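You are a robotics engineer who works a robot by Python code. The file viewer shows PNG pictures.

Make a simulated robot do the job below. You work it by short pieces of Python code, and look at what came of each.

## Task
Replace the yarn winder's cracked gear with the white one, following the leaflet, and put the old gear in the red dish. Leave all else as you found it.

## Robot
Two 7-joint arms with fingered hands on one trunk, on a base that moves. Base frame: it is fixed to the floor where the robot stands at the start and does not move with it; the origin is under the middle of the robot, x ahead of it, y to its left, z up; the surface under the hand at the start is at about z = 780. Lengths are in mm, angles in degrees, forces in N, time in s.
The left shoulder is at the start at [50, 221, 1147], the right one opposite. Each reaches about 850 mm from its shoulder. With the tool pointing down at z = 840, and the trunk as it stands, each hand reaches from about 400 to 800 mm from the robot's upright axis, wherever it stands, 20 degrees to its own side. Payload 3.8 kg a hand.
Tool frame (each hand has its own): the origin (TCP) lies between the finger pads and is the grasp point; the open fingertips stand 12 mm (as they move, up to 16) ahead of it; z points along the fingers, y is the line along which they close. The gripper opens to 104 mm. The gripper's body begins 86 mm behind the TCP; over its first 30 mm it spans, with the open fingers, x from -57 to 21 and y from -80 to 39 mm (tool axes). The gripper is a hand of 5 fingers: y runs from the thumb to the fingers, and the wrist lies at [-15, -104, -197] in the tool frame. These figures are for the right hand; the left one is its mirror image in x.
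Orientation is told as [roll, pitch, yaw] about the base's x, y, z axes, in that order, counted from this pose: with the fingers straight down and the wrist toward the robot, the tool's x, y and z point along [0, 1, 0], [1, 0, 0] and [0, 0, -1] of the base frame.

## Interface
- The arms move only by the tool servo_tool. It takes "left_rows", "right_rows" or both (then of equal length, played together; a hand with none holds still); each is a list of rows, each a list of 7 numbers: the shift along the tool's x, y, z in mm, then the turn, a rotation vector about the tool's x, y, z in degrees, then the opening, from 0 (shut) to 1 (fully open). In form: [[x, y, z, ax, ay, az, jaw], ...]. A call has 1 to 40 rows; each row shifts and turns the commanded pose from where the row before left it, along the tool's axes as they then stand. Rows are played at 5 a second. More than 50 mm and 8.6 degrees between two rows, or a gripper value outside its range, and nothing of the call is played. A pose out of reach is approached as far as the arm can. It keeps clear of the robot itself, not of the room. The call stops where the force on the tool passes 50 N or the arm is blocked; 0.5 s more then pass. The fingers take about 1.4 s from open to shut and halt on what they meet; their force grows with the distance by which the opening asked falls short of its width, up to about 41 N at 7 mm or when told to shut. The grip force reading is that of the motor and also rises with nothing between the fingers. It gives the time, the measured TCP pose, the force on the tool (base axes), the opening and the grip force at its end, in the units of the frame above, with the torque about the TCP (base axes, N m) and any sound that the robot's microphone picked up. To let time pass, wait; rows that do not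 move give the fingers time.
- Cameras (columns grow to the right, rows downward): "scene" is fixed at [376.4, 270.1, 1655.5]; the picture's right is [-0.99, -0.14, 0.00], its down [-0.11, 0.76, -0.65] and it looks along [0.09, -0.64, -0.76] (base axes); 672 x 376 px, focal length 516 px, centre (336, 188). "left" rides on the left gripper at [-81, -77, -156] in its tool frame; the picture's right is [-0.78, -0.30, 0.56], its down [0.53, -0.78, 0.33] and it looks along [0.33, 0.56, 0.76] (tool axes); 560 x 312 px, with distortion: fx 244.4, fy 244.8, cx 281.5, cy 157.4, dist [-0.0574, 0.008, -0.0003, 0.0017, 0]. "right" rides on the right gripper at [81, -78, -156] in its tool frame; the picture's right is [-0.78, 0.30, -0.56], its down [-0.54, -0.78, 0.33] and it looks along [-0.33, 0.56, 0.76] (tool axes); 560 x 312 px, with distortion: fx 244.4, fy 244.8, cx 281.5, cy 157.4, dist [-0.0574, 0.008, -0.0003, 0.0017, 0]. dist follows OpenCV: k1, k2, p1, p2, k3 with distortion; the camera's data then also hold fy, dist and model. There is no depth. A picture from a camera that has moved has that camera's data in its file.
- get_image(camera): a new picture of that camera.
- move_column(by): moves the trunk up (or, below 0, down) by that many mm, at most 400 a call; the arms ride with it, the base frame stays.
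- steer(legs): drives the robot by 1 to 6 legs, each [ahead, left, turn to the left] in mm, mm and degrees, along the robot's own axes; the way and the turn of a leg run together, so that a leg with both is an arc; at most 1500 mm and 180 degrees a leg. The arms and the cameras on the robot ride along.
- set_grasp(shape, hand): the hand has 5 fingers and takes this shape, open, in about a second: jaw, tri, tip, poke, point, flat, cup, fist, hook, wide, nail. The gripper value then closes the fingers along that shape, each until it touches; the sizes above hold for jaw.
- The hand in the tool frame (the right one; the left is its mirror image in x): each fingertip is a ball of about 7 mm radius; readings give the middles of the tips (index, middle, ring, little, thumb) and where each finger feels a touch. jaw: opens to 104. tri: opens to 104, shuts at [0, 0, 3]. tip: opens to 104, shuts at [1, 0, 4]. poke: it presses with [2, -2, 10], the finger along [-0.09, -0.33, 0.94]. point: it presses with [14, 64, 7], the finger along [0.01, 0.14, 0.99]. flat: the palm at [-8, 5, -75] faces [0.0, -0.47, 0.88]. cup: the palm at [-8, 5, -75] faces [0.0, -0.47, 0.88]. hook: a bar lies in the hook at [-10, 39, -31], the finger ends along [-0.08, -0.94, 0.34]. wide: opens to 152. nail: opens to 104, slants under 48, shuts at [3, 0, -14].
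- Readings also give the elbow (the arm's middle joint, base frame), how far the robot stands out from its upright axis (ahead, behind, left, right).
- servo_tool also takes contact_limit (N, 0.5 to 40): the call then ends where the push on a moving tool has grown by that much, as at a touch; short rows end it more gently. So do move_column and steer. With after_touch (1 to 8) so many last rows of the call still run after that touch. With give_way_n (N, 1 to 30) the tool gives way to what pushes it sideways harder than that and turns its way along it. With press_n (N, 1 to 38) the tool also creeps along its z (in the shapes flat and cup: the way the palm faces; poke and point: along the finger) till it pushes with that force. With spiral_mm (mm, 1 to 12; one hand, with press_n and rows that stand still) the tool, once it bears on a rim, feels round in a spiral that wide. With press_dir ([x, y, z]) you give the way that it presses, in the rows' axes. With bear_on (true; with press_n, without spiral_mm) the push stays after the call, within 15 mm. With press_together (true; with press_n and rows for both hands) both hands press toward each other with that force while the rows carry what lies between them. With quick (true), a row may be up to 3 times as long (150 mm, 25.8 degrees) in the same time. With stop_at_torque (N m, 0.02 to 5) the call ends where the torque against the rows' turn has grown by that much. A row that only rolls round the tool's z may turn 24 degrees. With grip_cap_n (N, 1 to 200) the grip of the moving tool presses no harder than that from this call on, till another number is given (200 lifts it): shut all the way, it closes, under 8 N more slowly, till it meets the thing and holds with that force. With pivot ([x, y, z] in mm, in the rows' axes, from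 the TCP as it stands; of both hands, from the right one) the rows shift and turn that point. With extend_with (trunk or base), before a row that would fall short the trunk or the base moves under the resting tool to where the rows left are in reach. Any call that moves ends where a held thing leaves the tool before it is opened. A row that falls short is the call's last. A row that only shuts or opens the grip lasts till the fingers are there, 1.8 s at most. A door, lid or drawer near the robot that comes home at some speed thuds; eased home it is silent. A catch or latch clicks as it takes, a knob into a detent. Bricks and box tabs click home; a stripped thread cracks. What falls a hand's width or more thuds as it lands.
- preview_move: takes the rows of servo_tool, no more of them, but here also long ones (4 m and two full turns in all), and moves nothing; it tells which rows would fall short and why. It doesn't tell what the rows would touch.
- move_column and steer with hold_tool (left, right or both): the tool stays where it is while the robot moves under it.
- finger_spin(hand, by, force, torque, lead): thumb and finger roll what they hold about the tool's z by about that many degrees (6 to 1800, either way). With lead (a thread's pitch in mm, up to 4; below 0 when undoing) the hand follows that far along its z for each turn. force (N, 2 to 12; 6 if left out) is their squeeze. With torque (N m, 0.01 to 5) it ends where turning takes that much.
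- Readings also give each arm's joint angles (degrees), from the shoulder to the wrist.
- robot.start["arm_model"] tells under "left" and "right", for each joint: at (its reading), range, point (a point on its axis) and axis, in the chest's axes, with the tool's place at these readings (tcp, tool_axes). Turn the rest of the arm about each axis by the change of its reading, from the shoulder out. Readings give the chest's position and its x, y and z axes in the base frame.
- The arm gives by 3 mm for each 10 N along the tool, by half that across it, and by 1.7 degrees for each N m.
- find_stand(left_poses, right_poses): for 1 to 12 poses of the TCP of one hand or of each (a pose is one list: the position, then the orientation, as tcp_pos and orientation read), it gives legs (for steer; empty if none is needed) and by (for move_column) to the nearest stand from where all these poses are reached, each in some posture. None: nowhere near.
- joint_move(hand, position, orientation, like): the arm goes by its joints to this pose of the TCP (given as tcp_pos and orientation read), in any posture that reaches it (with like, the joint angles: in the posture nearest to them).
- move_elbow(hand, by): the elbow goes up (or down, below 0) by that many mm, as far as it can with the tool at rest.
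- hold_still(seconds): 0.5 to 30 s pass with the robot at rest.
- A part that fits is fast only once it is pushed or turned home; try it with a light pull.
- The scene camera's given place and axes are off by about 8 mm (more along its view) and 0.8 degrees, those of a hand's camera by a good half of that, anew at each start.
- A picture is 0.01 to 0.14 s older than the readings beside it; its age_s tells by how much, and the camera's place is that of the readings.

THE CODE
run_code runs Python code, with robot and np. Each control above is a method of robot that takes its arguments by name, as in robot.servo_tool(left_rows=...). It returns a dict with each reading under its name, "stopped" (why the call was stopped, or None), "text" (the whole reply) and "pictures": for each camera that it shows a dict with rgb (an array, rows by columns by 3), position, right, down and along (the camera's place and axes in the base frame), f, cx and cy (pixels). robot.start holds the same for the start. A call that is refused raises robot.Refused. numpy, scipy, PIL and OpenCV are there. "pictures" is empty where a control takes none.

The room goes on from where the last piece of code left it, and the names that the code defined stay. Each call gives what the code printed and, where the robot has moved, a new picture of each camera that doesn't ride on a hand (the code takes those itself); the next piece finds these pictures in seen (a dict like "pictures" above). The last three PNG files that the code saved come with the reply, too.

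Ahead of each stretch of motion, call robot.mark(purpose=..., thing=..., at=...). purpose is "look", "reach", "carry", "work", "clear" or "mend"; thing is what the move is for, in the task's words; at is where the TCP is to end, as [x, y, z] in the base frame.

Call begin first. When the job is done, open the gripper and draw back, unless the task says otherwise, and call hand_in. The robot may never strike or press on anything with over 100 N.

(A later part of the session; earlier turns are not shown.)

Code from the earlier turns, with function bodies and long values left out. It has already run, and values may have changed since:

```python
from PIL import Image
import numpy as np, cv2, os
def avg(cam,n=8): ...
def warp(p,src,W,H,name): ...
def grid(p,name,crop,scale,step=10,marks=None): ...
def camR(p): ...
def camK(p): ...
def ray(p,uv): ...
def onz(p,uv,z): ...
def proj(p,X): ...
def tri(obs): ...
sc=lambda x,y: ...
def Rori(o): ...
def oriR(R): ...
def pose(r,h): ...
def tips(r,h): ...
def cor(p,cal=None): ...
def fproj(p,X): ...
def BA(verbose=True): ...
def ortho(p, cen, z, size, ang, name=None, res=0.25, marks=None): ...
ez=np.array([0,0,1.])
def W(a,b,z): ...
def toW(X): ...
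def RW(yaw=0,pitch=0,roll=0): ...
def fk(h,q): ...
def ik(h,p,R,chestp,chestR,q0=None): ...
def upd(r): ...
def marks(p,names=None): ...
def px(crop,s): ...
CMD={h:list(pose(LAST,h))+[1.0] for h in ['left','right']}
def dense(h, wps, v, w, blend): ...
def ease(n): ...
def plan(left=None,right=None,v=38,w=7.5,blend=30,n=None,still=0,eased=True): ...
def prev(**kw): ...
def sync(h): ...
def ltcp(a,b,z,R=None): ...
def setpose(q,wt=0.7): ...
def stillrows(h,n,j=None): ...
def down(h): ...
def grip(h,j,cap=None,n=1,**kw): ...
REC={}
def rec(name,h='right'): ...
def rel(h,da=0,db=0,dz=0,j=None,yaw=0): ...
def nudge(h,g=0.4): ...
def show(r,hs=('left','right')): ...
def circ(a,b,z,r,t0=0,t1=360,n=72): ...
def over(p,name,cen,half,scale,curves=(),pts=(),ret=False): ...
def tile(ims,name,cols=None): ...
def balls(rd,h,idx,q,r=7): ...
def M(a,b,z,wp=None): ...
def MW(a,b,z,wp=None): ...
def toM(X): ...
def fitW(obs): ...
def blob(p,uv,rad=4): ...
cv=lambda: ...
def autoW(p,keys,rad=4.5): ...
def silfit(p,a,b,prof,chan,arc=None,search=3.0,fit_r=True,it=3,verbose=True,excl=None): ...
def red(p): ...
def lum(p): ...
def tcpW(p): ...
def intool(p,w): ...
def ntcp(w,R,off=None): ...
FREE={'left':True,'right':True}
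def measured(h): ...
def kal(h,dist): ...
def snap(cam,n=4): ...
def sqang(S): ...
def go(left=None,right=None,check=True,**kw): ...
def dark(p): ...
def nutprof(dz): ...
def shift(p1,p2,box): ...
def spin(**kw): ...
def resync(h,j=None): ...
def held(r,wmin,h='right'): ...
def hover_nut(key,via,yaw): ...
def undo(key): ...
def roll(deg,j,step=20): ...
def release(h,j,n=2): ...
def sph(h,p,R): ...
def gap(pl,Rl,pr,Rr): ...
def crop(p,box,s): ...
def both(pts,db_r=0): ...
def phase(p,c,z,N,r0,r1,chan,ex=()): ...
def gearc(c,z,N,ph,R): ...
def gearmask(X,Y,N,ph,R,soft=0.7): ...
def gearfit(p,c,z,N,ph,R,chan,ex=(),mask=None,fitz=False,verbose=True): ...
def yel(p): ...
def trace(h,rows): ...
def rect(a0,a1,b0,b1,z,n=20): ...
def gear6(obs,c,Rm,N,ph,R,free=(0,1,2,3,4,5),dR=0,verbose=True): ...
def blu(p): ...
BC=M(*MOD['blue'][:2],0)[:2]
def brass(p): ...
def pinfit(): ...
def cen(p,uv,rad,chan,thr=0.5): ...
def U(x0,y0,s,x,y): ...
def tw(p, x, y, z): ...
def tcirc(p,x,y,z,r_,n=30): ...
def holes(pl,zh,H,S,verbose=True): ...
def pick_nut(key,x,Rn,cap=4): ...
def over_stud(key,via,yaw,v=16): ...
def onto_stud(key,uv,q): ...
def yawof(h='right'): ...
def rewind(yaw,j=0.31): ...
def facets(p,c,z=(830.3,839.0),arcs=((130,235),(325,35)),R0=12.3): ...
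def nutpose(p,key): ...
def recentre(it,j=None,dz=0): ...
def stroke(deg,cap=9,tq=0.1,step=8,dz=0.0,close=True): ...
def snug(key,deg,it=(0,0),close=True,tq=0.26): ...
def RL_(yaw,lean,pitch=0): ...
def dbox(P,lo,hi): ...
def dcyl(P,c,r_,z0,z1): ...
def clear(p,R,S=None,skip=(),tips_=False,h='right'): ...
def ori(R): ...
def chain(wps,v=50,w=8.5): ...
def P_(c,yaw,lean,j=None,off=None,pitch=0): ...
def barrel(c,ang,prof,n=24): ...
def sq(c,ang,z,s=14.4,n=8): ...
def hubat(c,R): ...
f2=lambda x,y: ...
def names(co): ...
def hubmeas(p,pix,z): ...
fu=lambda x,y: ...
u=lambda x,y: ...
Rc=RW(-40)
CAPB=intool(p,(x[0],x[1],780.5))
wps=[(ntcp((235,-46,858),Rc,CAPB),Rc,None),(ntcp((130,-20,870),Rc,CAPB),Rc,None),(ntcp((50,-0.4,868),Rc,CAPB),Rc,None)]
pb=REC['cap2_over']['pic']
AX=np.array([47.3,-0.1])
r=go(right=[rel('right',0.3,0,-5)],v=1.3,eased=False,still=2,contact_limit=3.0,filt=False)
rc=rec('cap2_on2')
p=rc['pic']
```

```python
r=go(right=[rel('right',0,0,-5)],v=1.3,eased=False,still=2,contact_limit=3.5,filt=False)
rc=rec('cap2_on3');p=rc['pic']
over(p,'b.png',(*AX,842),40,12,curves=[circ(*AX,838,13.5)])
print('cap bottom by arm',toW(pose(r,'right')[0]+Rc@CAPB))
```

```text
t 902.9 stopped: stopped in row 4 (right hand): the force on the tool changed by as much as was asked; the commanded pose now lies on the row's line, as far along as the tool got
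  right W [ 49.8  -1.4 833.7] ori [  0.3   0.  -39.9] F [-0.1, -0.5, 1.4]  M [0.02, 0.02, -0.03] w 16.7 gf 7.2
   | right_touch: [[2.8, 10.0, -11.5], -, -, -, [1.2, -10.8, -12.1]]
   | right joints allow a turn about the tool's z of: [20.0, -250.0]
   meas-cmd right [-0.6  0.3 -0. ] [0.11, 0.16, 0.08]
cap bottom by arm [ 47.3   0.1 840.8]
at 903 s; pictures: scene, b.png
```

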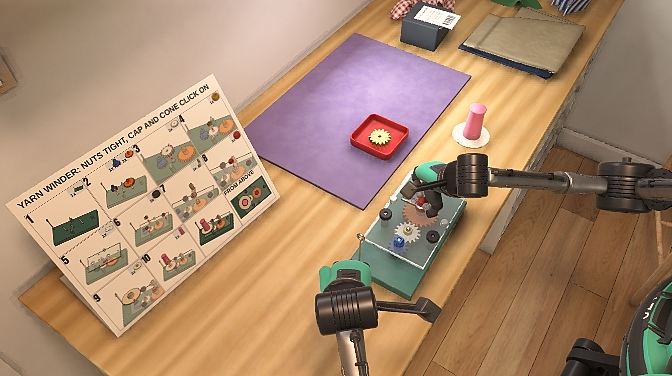

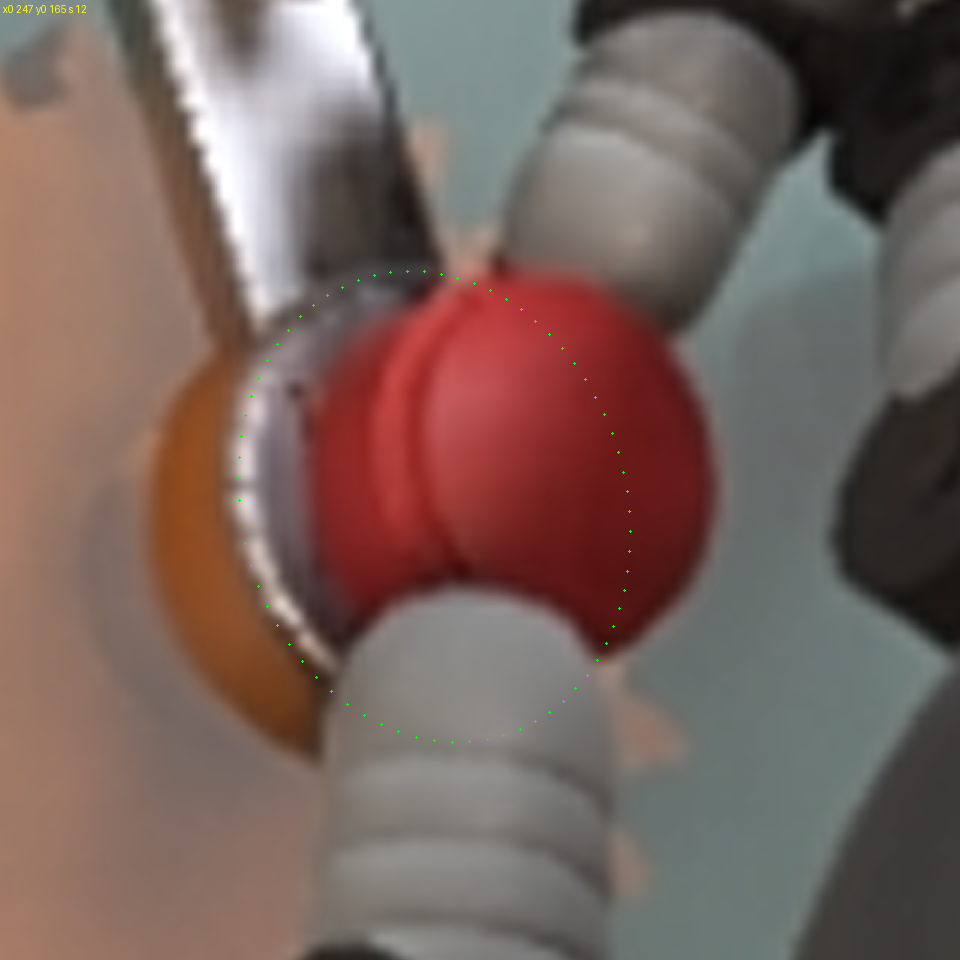

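```python
robot.mark(purpose='work',thing='red cap',at=[float(v_) for v_ in ntcp((*AX,838.5),Rc,CAPB)])
r=grip('right',0,cap=24)
r=upd(robot.servo_tool(right_rows=stillrows('right',8),press_n=14));show(r,['right']);FREE['right']=False
rc=rec('cap2_press');p=rc['pic']
over(p,'b.png',(*AX,842),40,12,curves=[circ(*AX,838,13.5)])
print('cap bottom by arm',toW(pose(r,'right')[0]+Rc@CAPB),r['right_fingertips'])
```

```text
t 903.6 stopped: None
  right W [ 49.9  -1.5 834.1] ori [  0.3   0.  -39.9] F [-0.3, -1.8, 2.9] [-0.23, 0.32, 1.39] M [-0.01, -0.03, 0.0] w 15.2 gf 23.8
   | right_touch: [[3.0, 9.7, -9.4], -, -, -, [1.5, -10.8, -11.0]]
   | right joints allow a turn about the tool's z of: [20.0, -250.0]
   tips [[6.3, 14.1, -14.0], [-8.0, -2.4, -58.5], [-25.5, -4.8, -64.3], [-37.0, -5.5, -69.5], [2.2, -15.8, -15.2]]
t 905.5 stopped: None
  right W [ 48.8  -1.8 832.4] ori [  0.2  -0.4 -39.8] F [0.7, 1.8, 14.7] [0.65, 0.14, 10.95] M [0.02, 0.02, 0.06] w 16.3 gf 23.9
   | right_touch: [[0.8, 10.2, -8.5], -, -, -, [1.0, -11.3, -9.4]]
   | right joints allow a turn about the tool's z of: [20.0, -240.0]
   | heard: snap
cap bottom by arm [ 46.3  -0.3 839.5] [[4.2, 14.8, -13.7], [-8.1, -3.3, -58.8], [-25.3, -3.7, -66.1], [-37.3, -4.4, -71.8], [2.2, -15.8, -15.2]]
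at 906 s; pictures: scene, b.png
```

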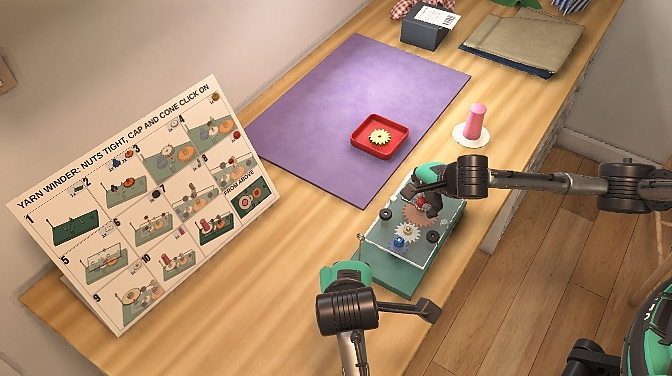

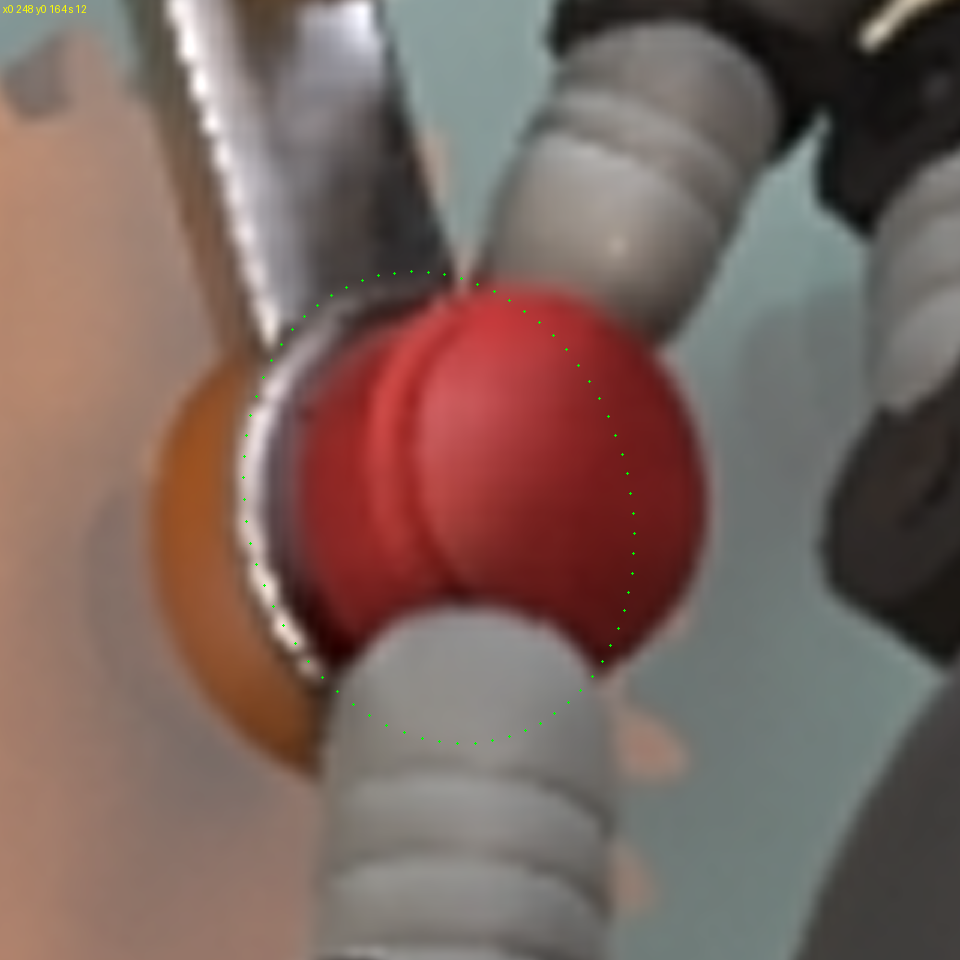

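```python
r=upd(robot.servo_tool(right_rows=[[0,0,-2.2,0,0,0,0],[0,0,-2.0,0,0,0,0]]+[[0,0,0,0,0,0,0]]*2));show(r,['right'])
f=r['right_mean force'][2];print(f)
d=max(0,min(2.5,(f+3.0)*0.3));print('more',d)
if d>0.2:
    r=upd(robot.servo_tool(right_rows=[[0,0,-d,0,0,0,0]]+[[0,0,0,0,0,0,0]]*3));show(r,['right'])
rc=rec('cap2_pull');p=rc['pic']
over(p,'b.png',(*AX,842),40,12,curves=[circ(*AX,838,13.5)])
```

```text
t 906.4 stopped: None
  right W [ 48.9  -1.7 832.8] ori [  0.1  -0.3 -39.8] F [1.3, 1.5, 5.6] [1.19, 1.81, 6.73] M [-0.03, -0.01, 0.03] w 15.8 gf 24.0
   | right_touch: [[0.9, 10.2, -9.1], -, -, -, [1.2, -11.4, -9.2]]
   | right joints allow a turn about the tool's z of: [20.0, -240.0]
6.73
more 2.5
t 907.3 stopped: None
  right W [ 49.8  -1.  834. ] ori [  0.   -0.2 -39.8] F [1.2, 1.9, 2.4] [1.57, 1.36, 3.25] M [0.02, 0.02, 0.03] w 15.5 gf 24.2
   | right_touch: [[0.9, 10.2, -9.0], -, -, -, [1.3, -10.6, -9.9]]
   | right joints allow a turn about the tool's z of: [20.0, -240.0]
at 907 s; pictures: scene, b.png
```

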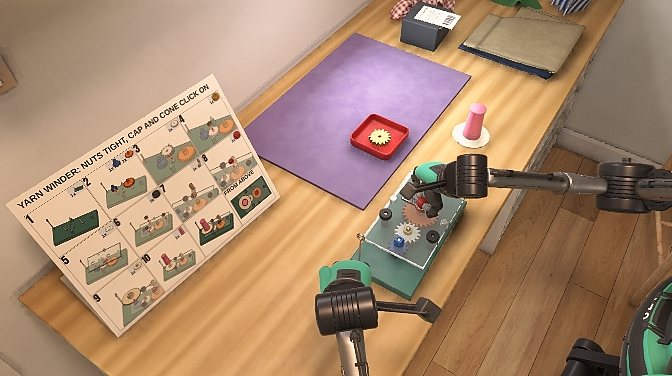

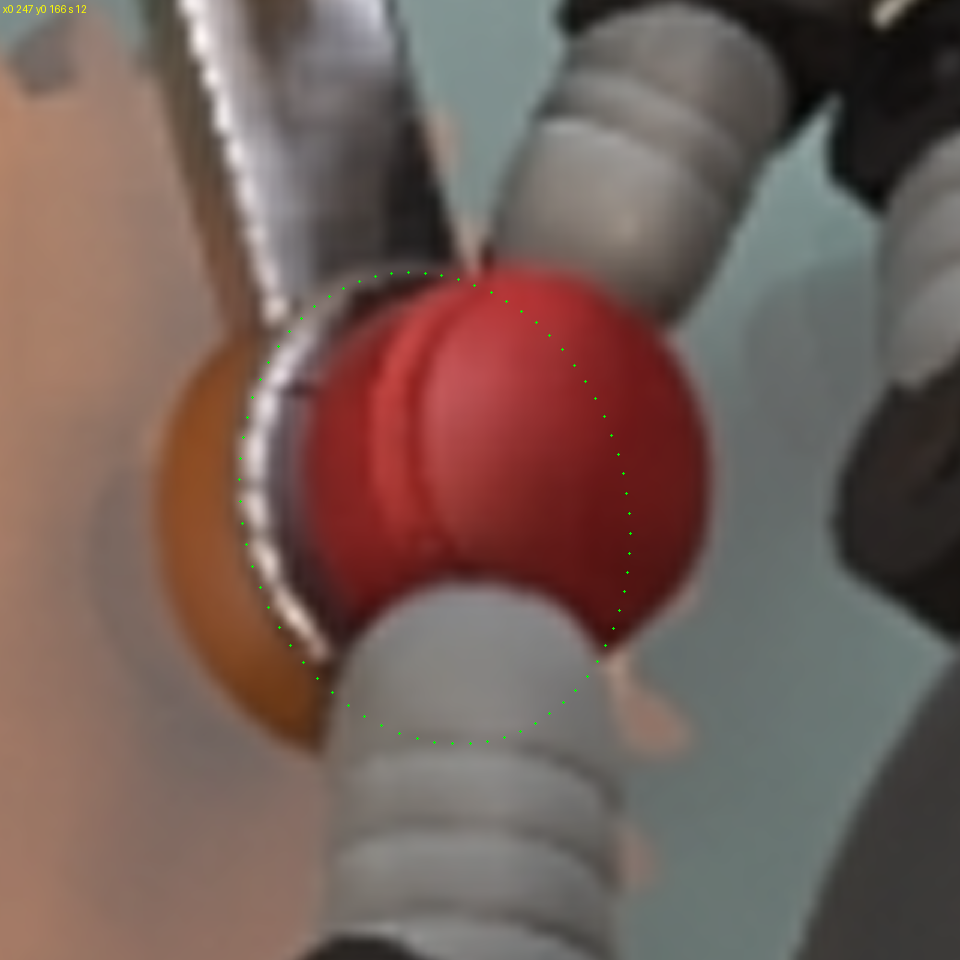

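```python
r=upd(robot.servo_tool(right_rows=[[0,0,-2,0,0,0,0],[0,0,-2,0,0,0,0]]+[[0,0,0,0,0,0,0]]*3));show(r,['right'])
rc=rec('cap2_pull');p=rc['pic']
over(p,'b.png',(*AX,842),40,12,curves=[circ(*AX,838,13.5)])
```

```text
t 908.4 stopped: None
  right W [ 50.   -1.3 833.3] ori [ -0.1   0.  -39.7] F [1.9, 0.1, -2.1] [2.4, 0.69, -2.72] M [-0.04, -0.01, 0.02] w 14.0 gf 24.6
   | right_touch: [[3.3, 9.6, -9.5], -, -, -, [1.7, -11.0, -11.1]]
   | right joints allow a turn about the tool's z of: [20.0, -250.0]
at 908 s; pictures: scene, b.png
```

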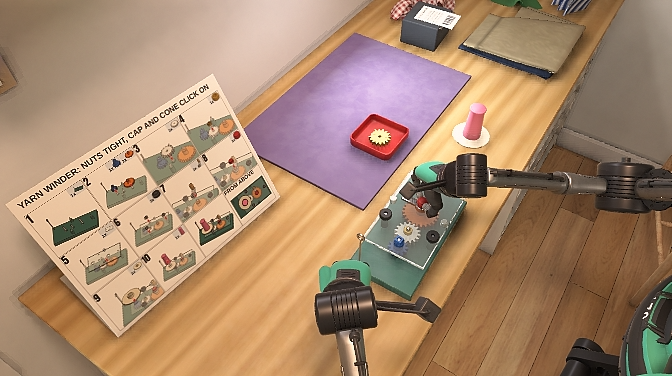

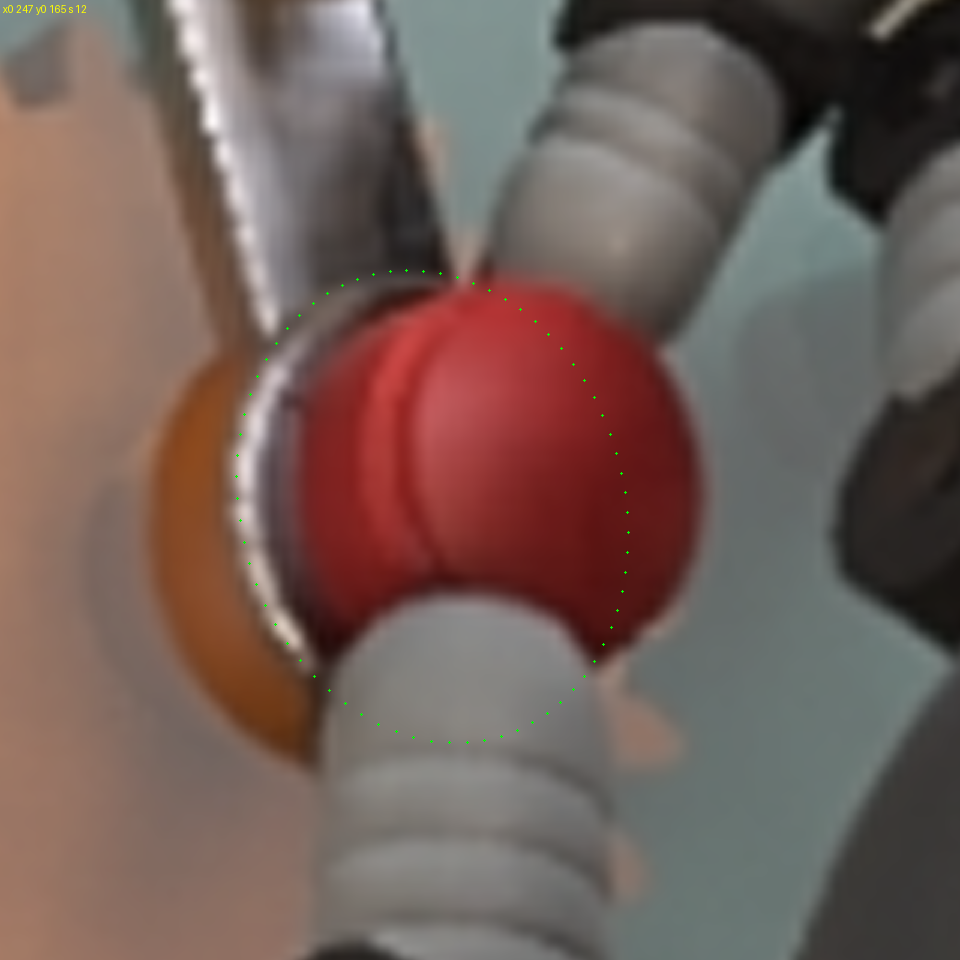

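```python
for k in ['cone_on','cone_pulled','cone_down','cone_rel']:
    c=REC[k];rd=c['rd'];print(k,toW(c['cmd'][0]),ori(c['cmd'][1]),c['cmd'][2],'meas',toW(rd['right_tcp_pos']),rd['right_orientation'],rd.get('right_gripper_width'),rd.get('right_ft_force'),rd.get('right_fingertips'),rd.get('right_touch'))
o=Image.new('RGB',(1400,780))
for i,k in enumerate(['cone_on','cone_pulled','cone_down','cone_rel']):
    o.paste(Image.fromarray(REC[k]['pic']['rgb']).resize((700,390),Image.BICUBIC),((i%2)*700,(i//2)*390))
o.save('a.png')
o=Image.new('RGB',(1400,1400))
for i,k in enumerate(['cone_on','cone_pulled','cone_down','cone_rel']):
    o.paste(crop(REC[k]['pic'],(180,140,340,300),700/160),((i%2)*700,(i//2)*700))
o.save('b.png')
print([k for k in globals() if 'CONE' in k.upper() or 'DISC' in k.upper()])
```

```text
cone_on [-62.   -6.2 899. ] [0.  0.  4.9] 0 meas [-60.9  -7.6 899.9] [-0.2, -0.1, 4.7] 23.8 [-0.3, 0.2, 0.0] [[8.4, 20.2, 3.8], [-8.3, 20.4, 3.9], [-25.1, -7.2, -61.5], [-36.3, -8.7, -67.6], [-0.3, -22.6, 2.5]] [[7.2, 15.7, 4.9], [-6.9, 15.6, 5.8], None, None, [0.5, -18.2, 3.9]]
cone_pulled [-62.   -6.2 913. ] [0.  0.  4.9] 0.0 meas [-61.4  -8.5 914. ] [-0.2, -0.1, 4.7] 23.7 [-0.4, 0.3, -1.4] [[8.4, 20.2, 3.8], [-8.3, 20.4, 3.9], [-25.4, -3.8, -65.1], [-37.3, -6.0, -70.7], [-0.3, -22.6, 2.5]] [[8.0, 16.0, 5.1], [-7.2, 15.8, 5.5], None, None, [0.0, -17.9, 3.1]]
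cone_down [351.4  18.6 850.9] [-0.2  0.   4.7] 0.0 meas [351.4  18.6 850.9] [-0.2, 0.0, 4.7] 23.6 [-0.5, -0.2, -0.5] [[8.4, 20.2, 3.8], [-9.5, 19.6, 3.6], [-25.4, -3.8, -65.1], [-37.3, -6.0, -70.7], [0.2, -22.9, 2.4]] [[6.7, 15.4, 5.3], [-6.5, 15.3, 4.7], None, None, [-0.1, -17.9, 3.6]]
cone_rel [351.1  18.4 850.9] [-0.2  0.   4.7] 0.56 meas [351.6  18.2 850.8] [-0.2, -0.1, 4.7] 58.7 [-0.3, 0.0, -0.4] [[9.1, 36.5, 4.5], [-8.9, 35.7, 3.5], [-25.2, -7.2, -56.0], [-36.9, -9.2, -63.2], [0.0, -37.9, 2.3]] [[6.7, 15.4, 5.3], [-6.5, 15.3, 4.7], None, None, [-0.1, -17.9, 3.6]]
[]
at 908 s; pictures: a.png, b.png
```

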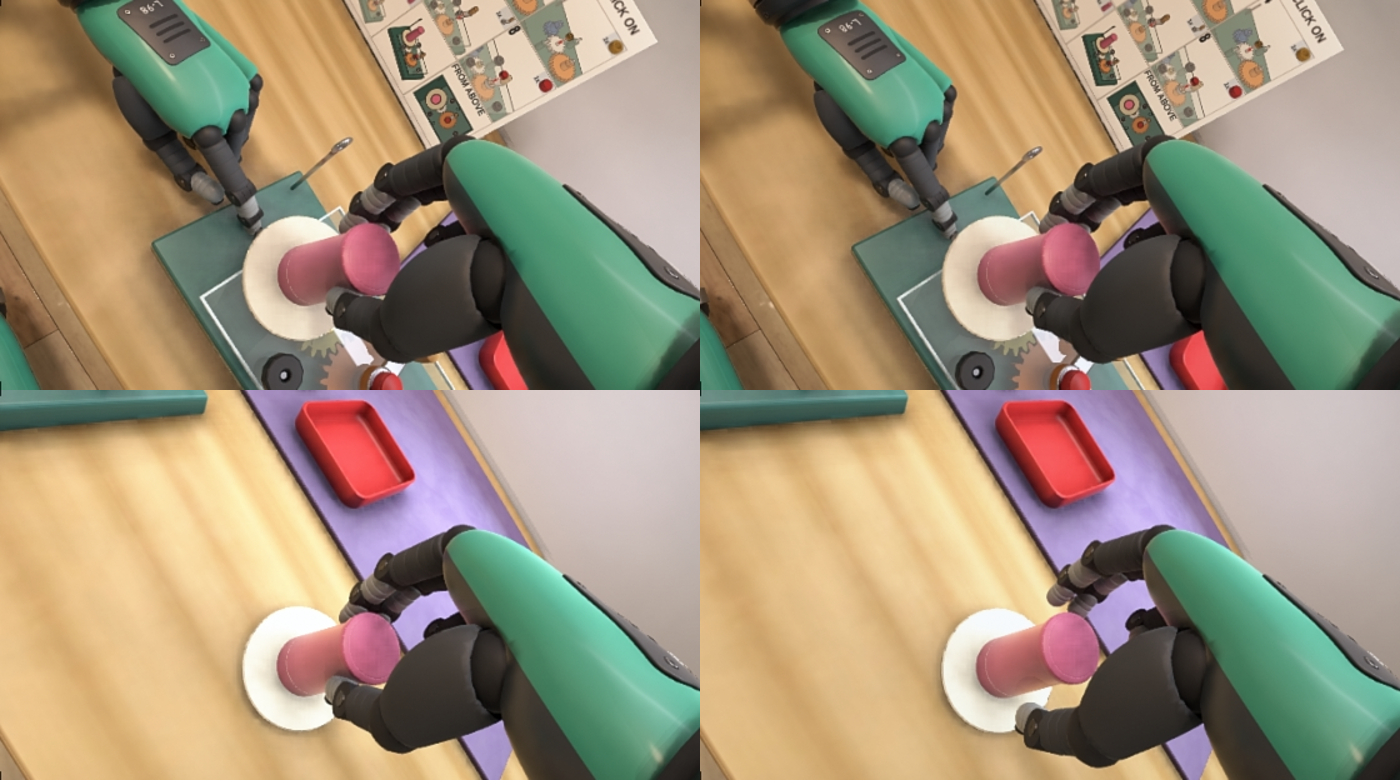

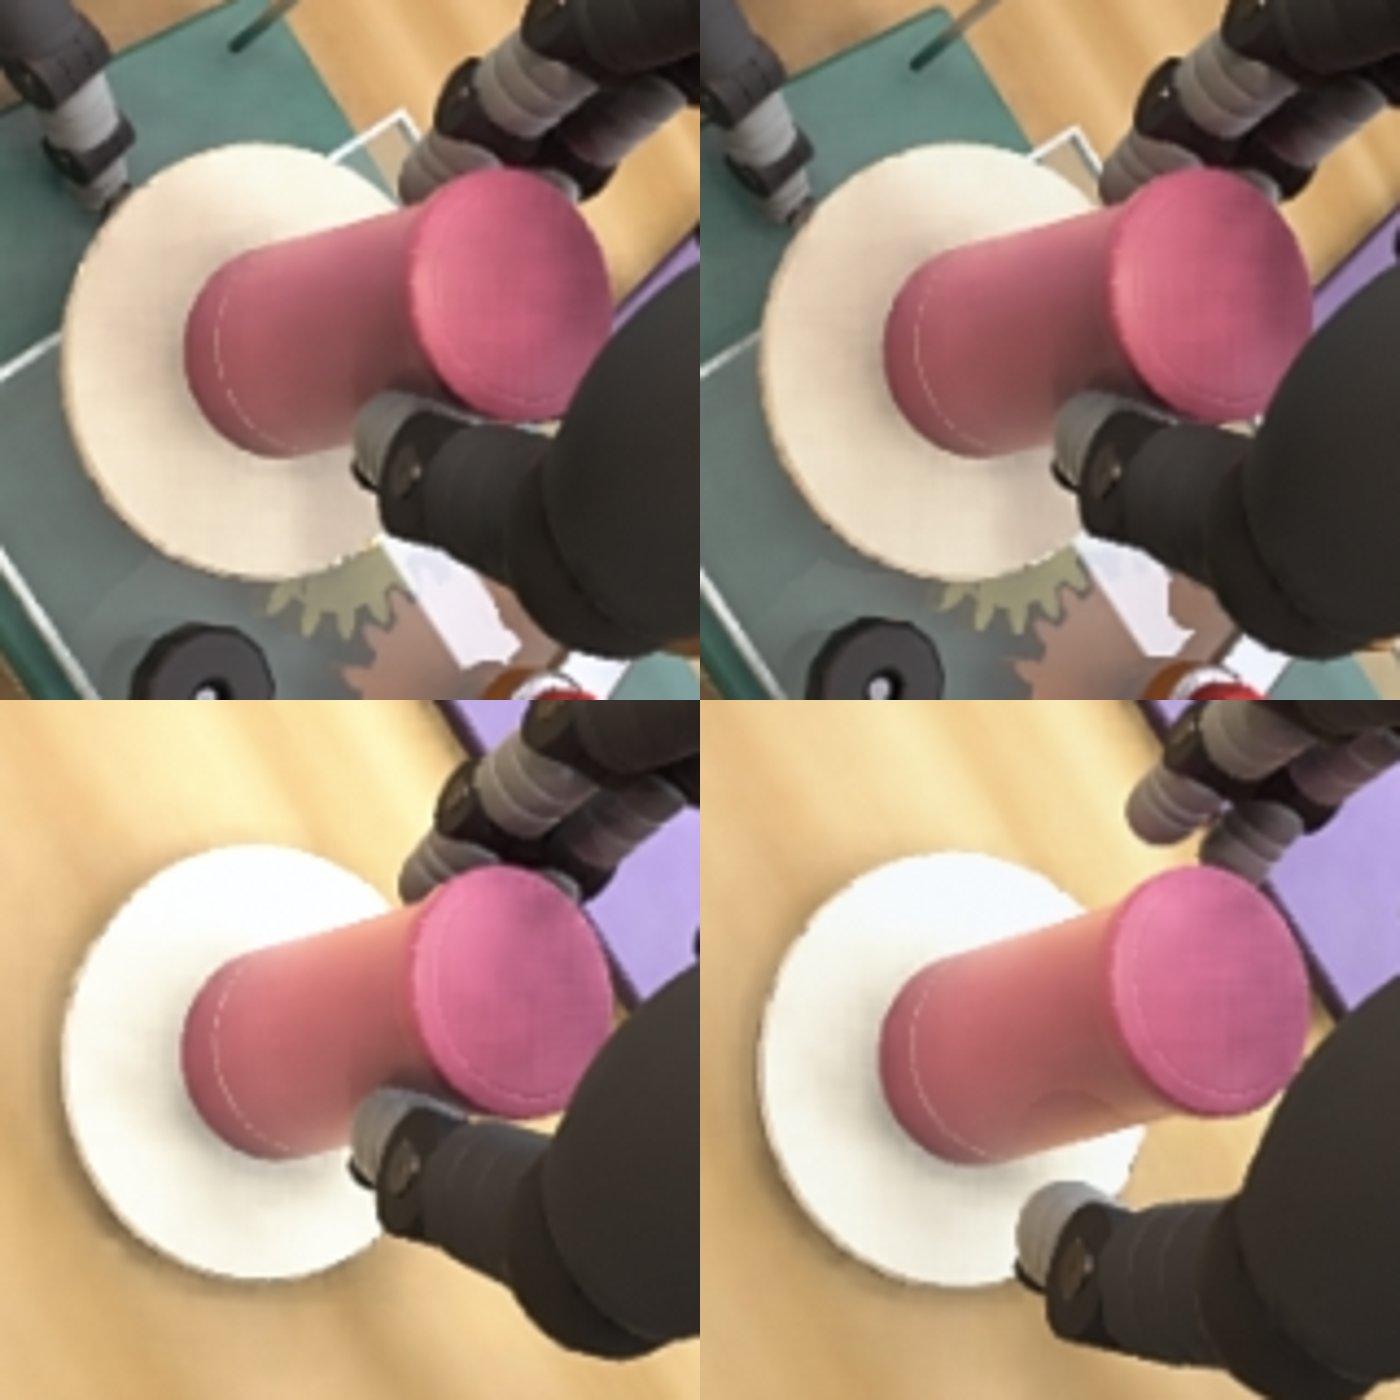

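```python
robot.mark(purpose='clear',thing='red cap',at=[float(v_) for v_ in W(50,-1.5,880)])
CMD['right'][2]=0
r=release('right',0.27,1);show(r,['right']);resync('right',0.27)
Rk=RW(34.7)
robot.mark(purpose='reach',thing='cone with its disc',at=[float(v_) for v_ in W(351.3,18.3,851)])
wps=[rel('right',0,0,48),(W(200,8,905),RW(-3),0.45),(W(351.3,18.3,902),Rk,0.62)]
r=go(right=wps,v=34,blend=16,still=1)
r=upd(robot.set_grasp(shape='tri',hand='right'));CMD['right'][2]=1.0;show(r,['right'])
rc=rec('cone2_h');p=rc['pic']
Image.fromarray(p['rgb']).resize((1400,780),Image.BICUBIC).save('a.png')
ps=snap('scene',6);over(ps,'c.png',(20,0,843),60,8)
```

```text
t 910.3 stopped: None
  right W [ 49.9  -1.7 833.4] ori [  0.    0.  -39.8] F [-0.5, 0.8, 0.5] [0.73, 0.19, -0.39] M [0.02, 0.06, -0.03] w 28.5 gf 0.1
   | right joints allow a turn about the tool's z of: [20.0, -250.0]
t 913.8 stopped: None
  right W [352.   16.5 905. ] ori [ 0.1 -0.2 34.5] F [0.5, 0.4, -0.2]  M [0.04, 0.01, 0.02] w 64.3 gf 0.0
   | right joints allow a turn about the tool's z of: [130.0, -50.0]
   meas-cmd right [ 0.7 -1.8  3. ] [0.11, 0.2, -0.2]
   est right [351.7  16.6 904.7]
t 914.7 stopped: None
  right W [352.1  16.7 904.9] ori [ 0.1 -0.2 34.4] F [0.0, -0.2, 0.6]  M [-0.02, 0.0, 0.0] w 98.5 gf 0.1
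at 915 s; pictures: scene, a.png, c.png
```

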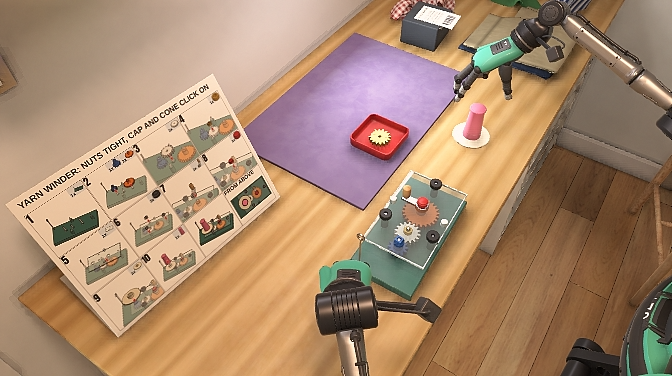

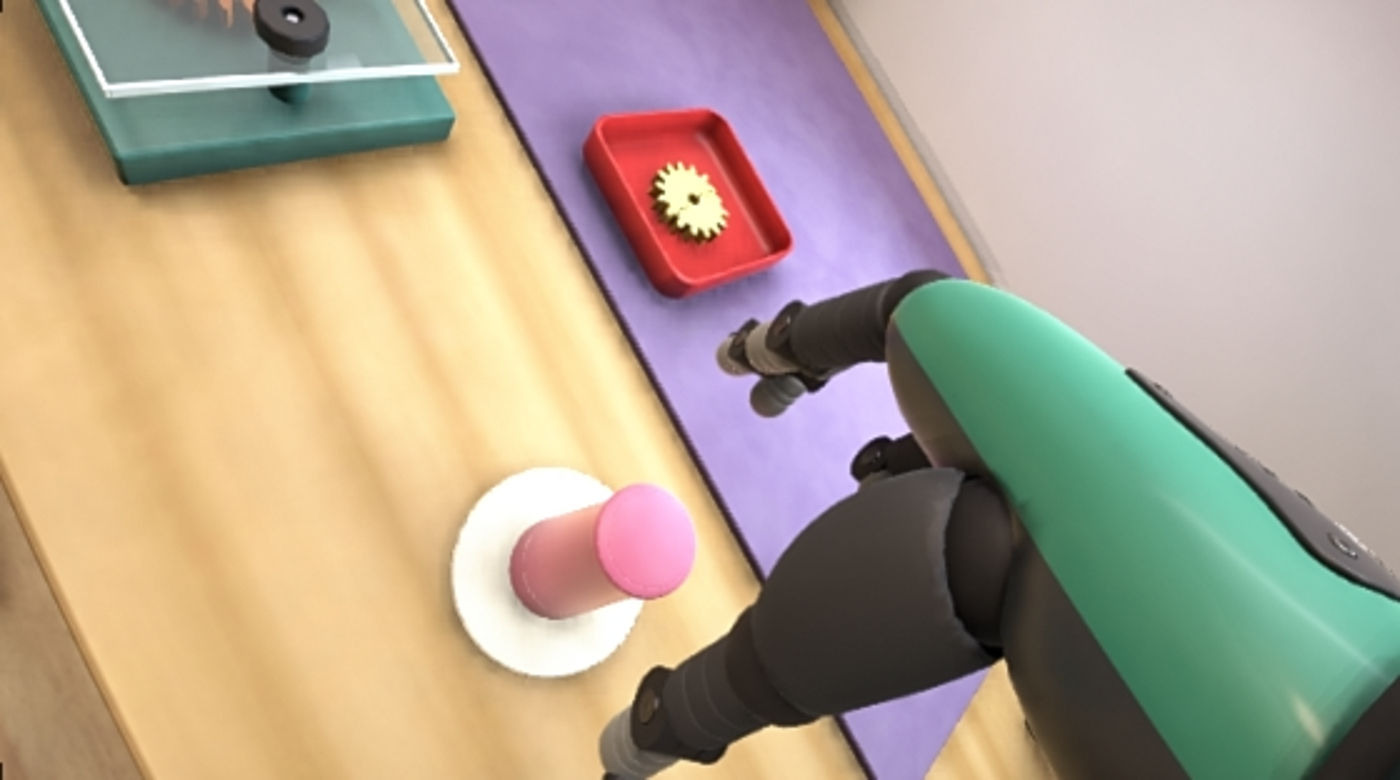

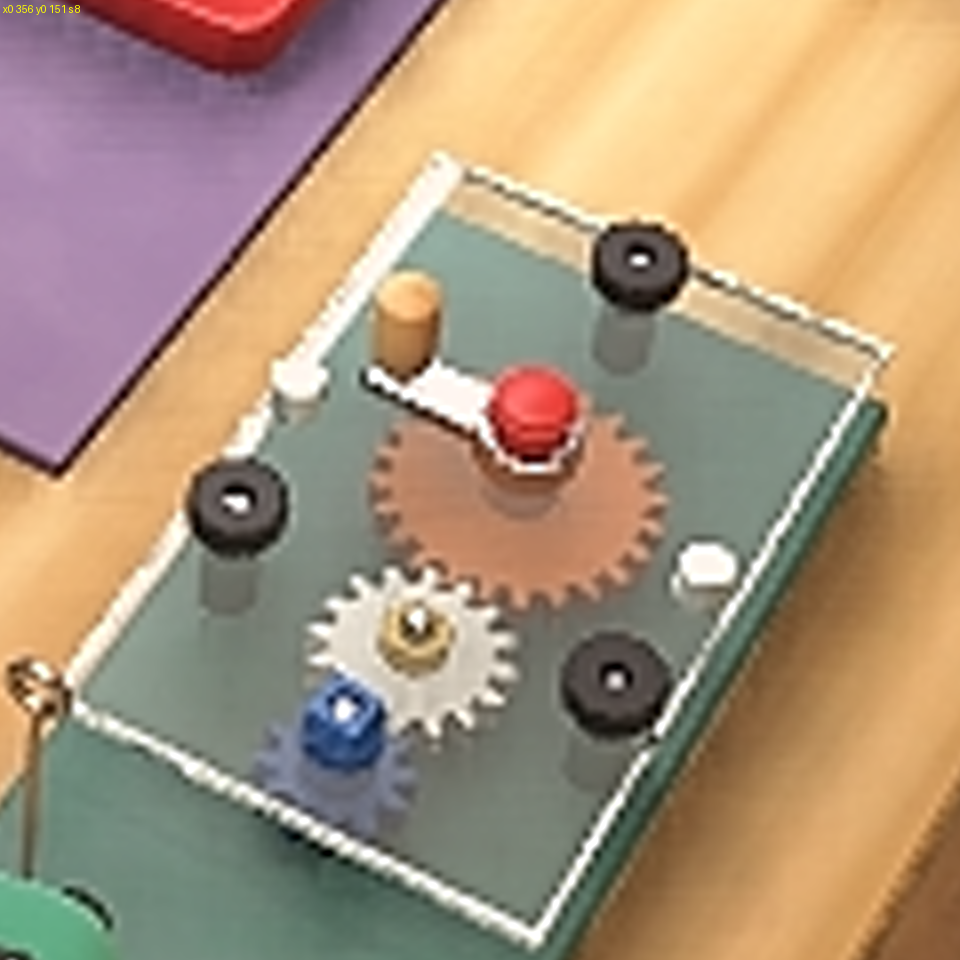

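```python
def white(p): a=p['rgb'].astype(float);return a[...,2]
def pink(p): a=p['rgb'].astype(float);return (a[...,0]+a[...,2]-2*a[...,1])/(a.sum(2)+30)*255
p=REC['cone2_h']['pic']
for zt in (784,786,788,790):
    print(zt)
    for nm in ('cone_rel','cone_down','cone2_h'):
        q=REC[nm]['pic'];q.setdefault('cam','right')
        x=silfit(q,351.3,18.3,[(zt-0.5,38),(zt,38)],white(q),arc=[(70,290)],search=4);print('     ',nm,'in tool',intool(q,(x[0],x[1],zt)))
x=silfit(p,351.3,18.3,[(785.5,38),(786,38)],white(p),arc=[(70,290)],search=4)
over(p,'b.png',(351.3,18.3,815),60,8,curves=[circ(x[0],x[1],786,38+x[2]),circ(x[0],x[1],786,18.5),circ(x[0],x[1],870,14.5)])
```

```text
784
  fit right [350.62, 17.7, 6.07] n 53 mad 0.18
      cone_rel in tool [ 1.  -0.1 66.9]
  fit right [350.38, 19.48, 6.71] n 70 mad 0.24
      cone_down in tool [ 0.6  1.2 66.8]
  fit right [350.96, 18.02, 6.67] n 72 mad 0.13
      cone2_h in tool [ -0.5   1.2 120.7]
786
  fit right [350.72, 16.67, 6.04] n 68 mad 0.18
      cone_rel in tool [ 1.4 -1.1 64.9]
  fit right [350.13, 18.61, 6.35] n 70 mad 0.28
      cone_down in tool [ 1.3  0.6 64.8]
  fit right [350.77, 17.31, 6.34] n 72 mad 0.15
      cone2_h in tool [  0.    0.7 118.7]
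788
  fit right [350.28, 15.83, 5.52] n 57 mad 0.17
      cone_rel in tool [ 2.2 -1.6 62.9]
  fit right [349.84, 17.78, 5.92] n 66 mad 0.29
      cone_down in tool [ 1.9 -0.  62.8]
  fit right [350.58, 16.54, 5.99] n 72 mad 0.16
      cone2_h in tool [  0.6   0.2 116.7]
790
  fit right [350.08, 14.84, 5.21] n 67 mad 0.20
      cone_rel in tool [ 2.9 -2.3 60.9]
  fit right [349.47, 16.73, 5.5] n 70 mad 0.28
      cone_down in tool [ 2.8 -0.8 60.8]
  fit right [350.39, 15.8, 5.68] n 72 mad 0.13
      cone2_h in tool [  1.2  -0.3 114.7]
  fit right [350.77, 17.31, 6.34] n 72 mad 0.15
at 915 s; pictures: b.png
```

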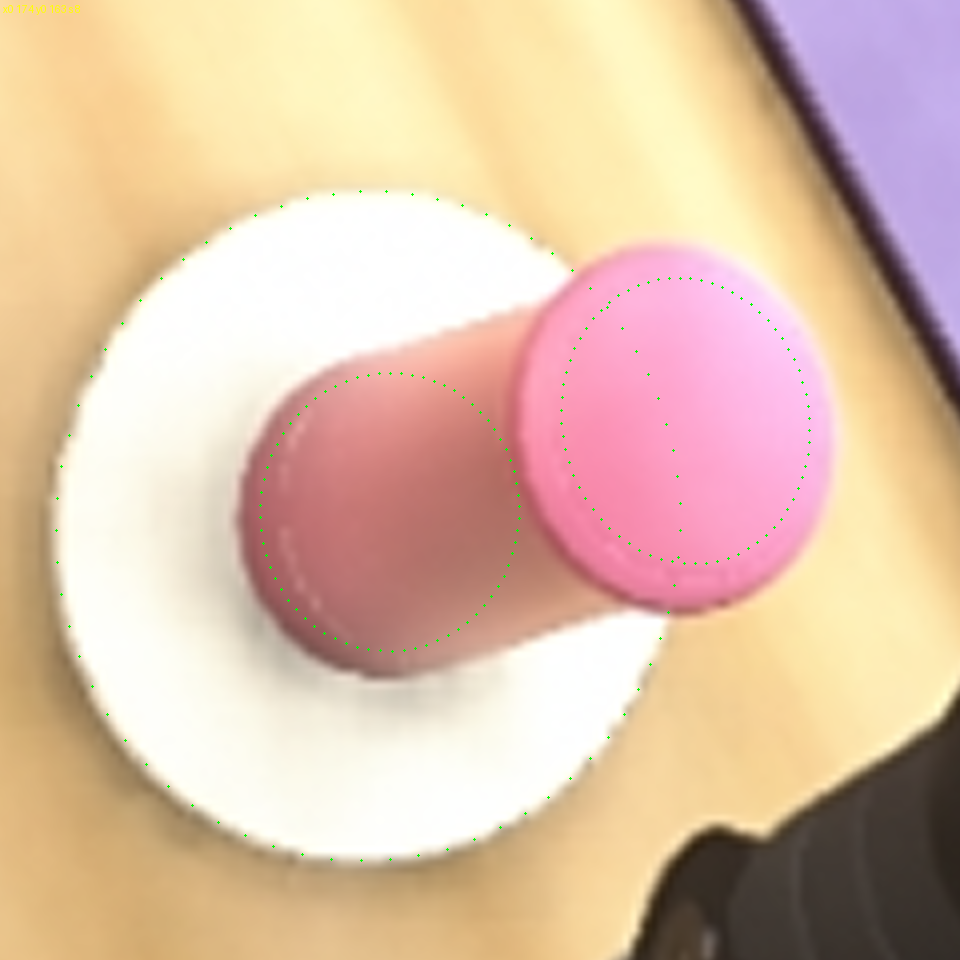

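```python
DT=np.array([0.6,0.4,66.9])
tg=ntcp((350.96,18.02,784),Rk,DT);print(toW(tg))
r=go(right=[(tg+25*ez,Rk,0.66),(tg,Rk,0.56)],v=11,blend=5,still=1)
rc=rec('cone2_t');p=rc['pic']
x=silfit(p,351,18,[(783.5,44.5),(784,44.5)],white(p),arc=[(100,290)],search=4);print('in tool',intool(p,(x[0],x[1],784)))
o=Image.new('RGB',(1400,700))
for i,k in enumerate(['cone_rel','cone2_t']):
    o.paste(crop(REC[k]['pic'],(180,140,340,300),700/160),((i%2)*700,0))
o.save('b.png')
```

```text
[351.7  18.  850.9]
t 916.8 stopped: None
  right W [351.5  18.7 850.2] ori [-0.4 -0.1 34.9] F [0.0, 0.1, 0.0]  M [0.01, 0.0, 0.03] w 56.7 gf 0.2
   | right joints allow a turn about the tool's z of: [180.0, -40.0]
   meas-cmd right [-0.2  0.6 -0.7] [0.31, -0.27, 0.2]
   est right [351.5  18.4 850.3]
  fit right [351.11, 17.94, 0.3] n 61 mad 0.20
in tool [ 0.8 -0.3 66.3]
at 917 s; pictures: scene, b.png
```

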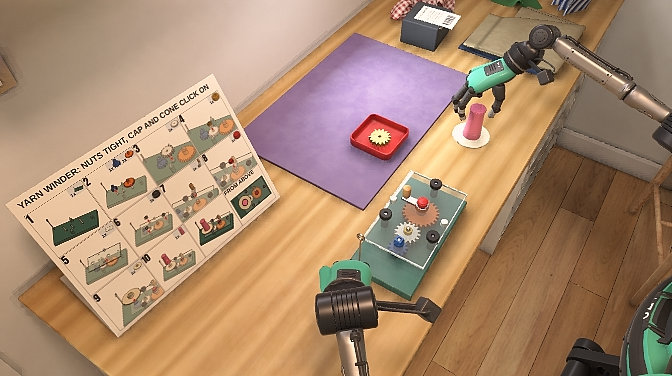

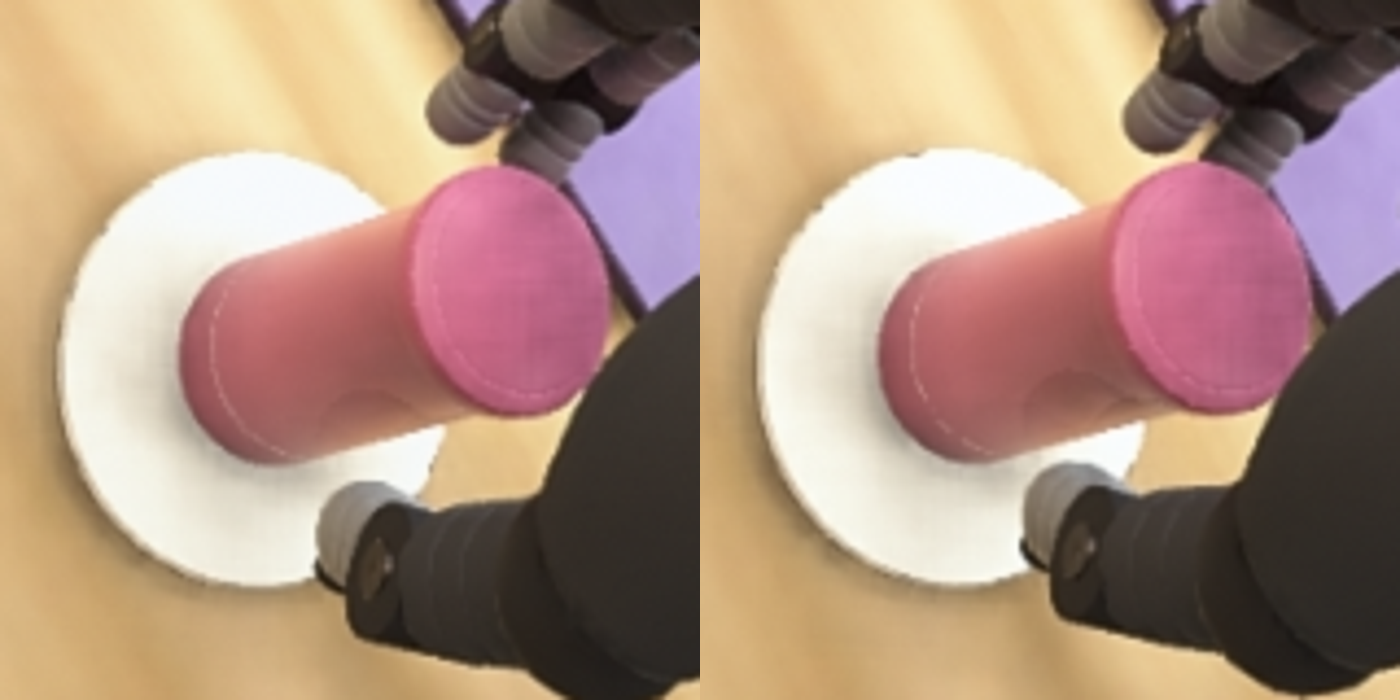

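```python
r=grip('right',0,cap=7)
r=grip('right',0,cap=20)
rc=rec('cone2_g');p=rc['pic']
x=silfit(p,351,18,[(783.5,44.5),(784,44.5)],white(p),arc=[(100,290)],search=4);DT=intool(p,(x[0],x[1],784));print('in tool',DT)
robot.mark(purpose='carry',thing='cone with its disc',at=[float(v_) for v_ in W(-54,-4.5,899.5)])
r=go(right=[rel('right',0,0,25)],v=9,still=1)
rc=rec('cone2_up');p=rc['pic']
o=Image.new('RGB',(1500,500))
for i,k in enumerate(['cone_on','cone2_g','cone2_up']):
    o.paste(crop(REC[k]['pic'],(180,140,340,300),500/160),(i*500,0))
o.save('b.png')
def discintool(p,zt=66.5):
    t,R=tcpW(p);c=toW(t+R@np.array([0.8,0.3,zt]))
    x=silfit(p,c[0],c[1],[(c[2]-0.5,44.5),(c[2],44.5)],white(p),arc=[(100,290)],search=3);d=intool(p,(x[0],x[1],c[2]))
    c2=toW(t+R@np.array([0,0,-18.]))
    y=silfit(p,c2[0],c2[1],[(c2[2]-0.5,18.5),(c2[2],18.5)],pink(p),arc=[(250,360),(0,10)],search=4,fit_r=False);e=intool(p,(y[0],y[1],c2[2]))
    print('   disc',d,'top',e);return d,e
for k in ['cone_on','cone_pulled','cone_down','cone2_t','cone2_g','cone2_up']:
    print(k);discintool(REC[k]['pic'])
```

```text
t 918.7 stopped: None
  right W [351.4  18.7 850.5] ori [-0.4 -0.2 34.9] F [0.6, 0.8, 0.8] [-0.06, 0.18, 0.15] M [0.0, -0.05, 0.0] w 27.2 gf 6.2
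   | right_touch: [[6.9, 16.2, 5.7], [-6.6, 14.9, 5.2], -, -, [1.4, -18.8, 4.5]]
   | right joints allow a turn about the tool's z of: [180.0, -40.0]
   tips [[9.9, 21.6, 3.2], [-8.8, 18.6, 4.0], [-25.0, -7.6, -59.8], [-35.7, -7.9, -64.9], [-0.5, -24.2, 2.5]]
t 919.4 stopped: None
  right W [351.5  18.6 850.2] ori [-0.4 -0.1 34.9] F [0.1, 0.4, 0.9] [-0.22, 0.3, -0.12] M [0.01, -0.01, -0.02] w 25.7 gf 19.8
   | right_touch: [[7.3, 15.8, 3.8], [-7.1, 15.0, 5.4], -, -, [1.3, -18.7, 2.8]]
   | right joints allow a turn about the tool's z of: [180.0, -40.0]
   tips [[9.9, 20.1, 3.8], [-8.8, 18.6, 4.0], [-25.3, -5.4, -65.3], [-36.1, -6.0, -69.6], [-0.1, -22.7, 2.9]]
  fit right [351.25, 17.16, 0.16] n 61 mad 0.28
in tool [ 1.1 -1.  66.3]
t 920.8 stopped: None
  right W [351.1  18.1 876.4] ori [-0.4 -0.1 34.9] F [1.3, 0.2, -0.6]  M [0.0, -0.01, -0.01] w 25.7 gf 19.8
   | right_touch: [[6.7, 15.9, 4.6], [-7.7, 15.1, 4.2], -, -, [1.0, -19.6, 3.4]]
   | right joints allow a turn about the tool's z of: [140.0, -40.0]
   meas-cmd right [-0.4 -0.3  1.1] [0.12, -0.15, 0.11]
   est right [351.4  18.1 875.8]
cone_on
  fit right [-61.76, -6.69, 0.52] n 60 mad 0.19
  fit right [-61.18, -8.79, 0.0] n 44 mad 0.29
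   disc [ 0.3  1.2 66.5] top [  0.5  -0.7 -18. ]
cone_pulled
  fit right [-62.15, -7.56, 0.59] n 60 mad 0.19
  fit right [-61.49, -9.68, 0.0] n 43 mad 0.30
   disc [ 0.3  1.3 66.5] top [  0.5  -0.8 -18. ]
cone_down
  fit right [351.22, 19.7, 0.89] n 60 mad 0.18
  fit right [350.86, 19.36, 0.0] n 44 mad 0.43
   disc [-0.2  1.  66.5] top [ -0.    0.9 -18. ]
cone2_t
  fit right [351.11, 18.01, 0.32] n 61 mad 0.20
  fit right [350.56, 18.97, 0.0] n 45 mad 0.21
   disc [ 0.8 -0.2 66.5] top [  0.4   1.  -18. ]
cone2_g
  fit right [351.37, 17.27, 0.28] n 61 mad 0.23
  fit right [350.4, 18.7, 0.0] n 45 mad 0.43
   disc [ 1.  -1.  66.5] top [  0.7   0.9 -18. ]
cone2_up
  fit right [351.02, 16.73, -0.09] n 61 mad 0.34
  fit right [349.73, 17.6, 0.0] n 45 mad 0.52
   disc [ 1.4 -1.  66.5] top [  1.6   0.6 -18. ]
at 921 s; pictures: scene, b.png
```

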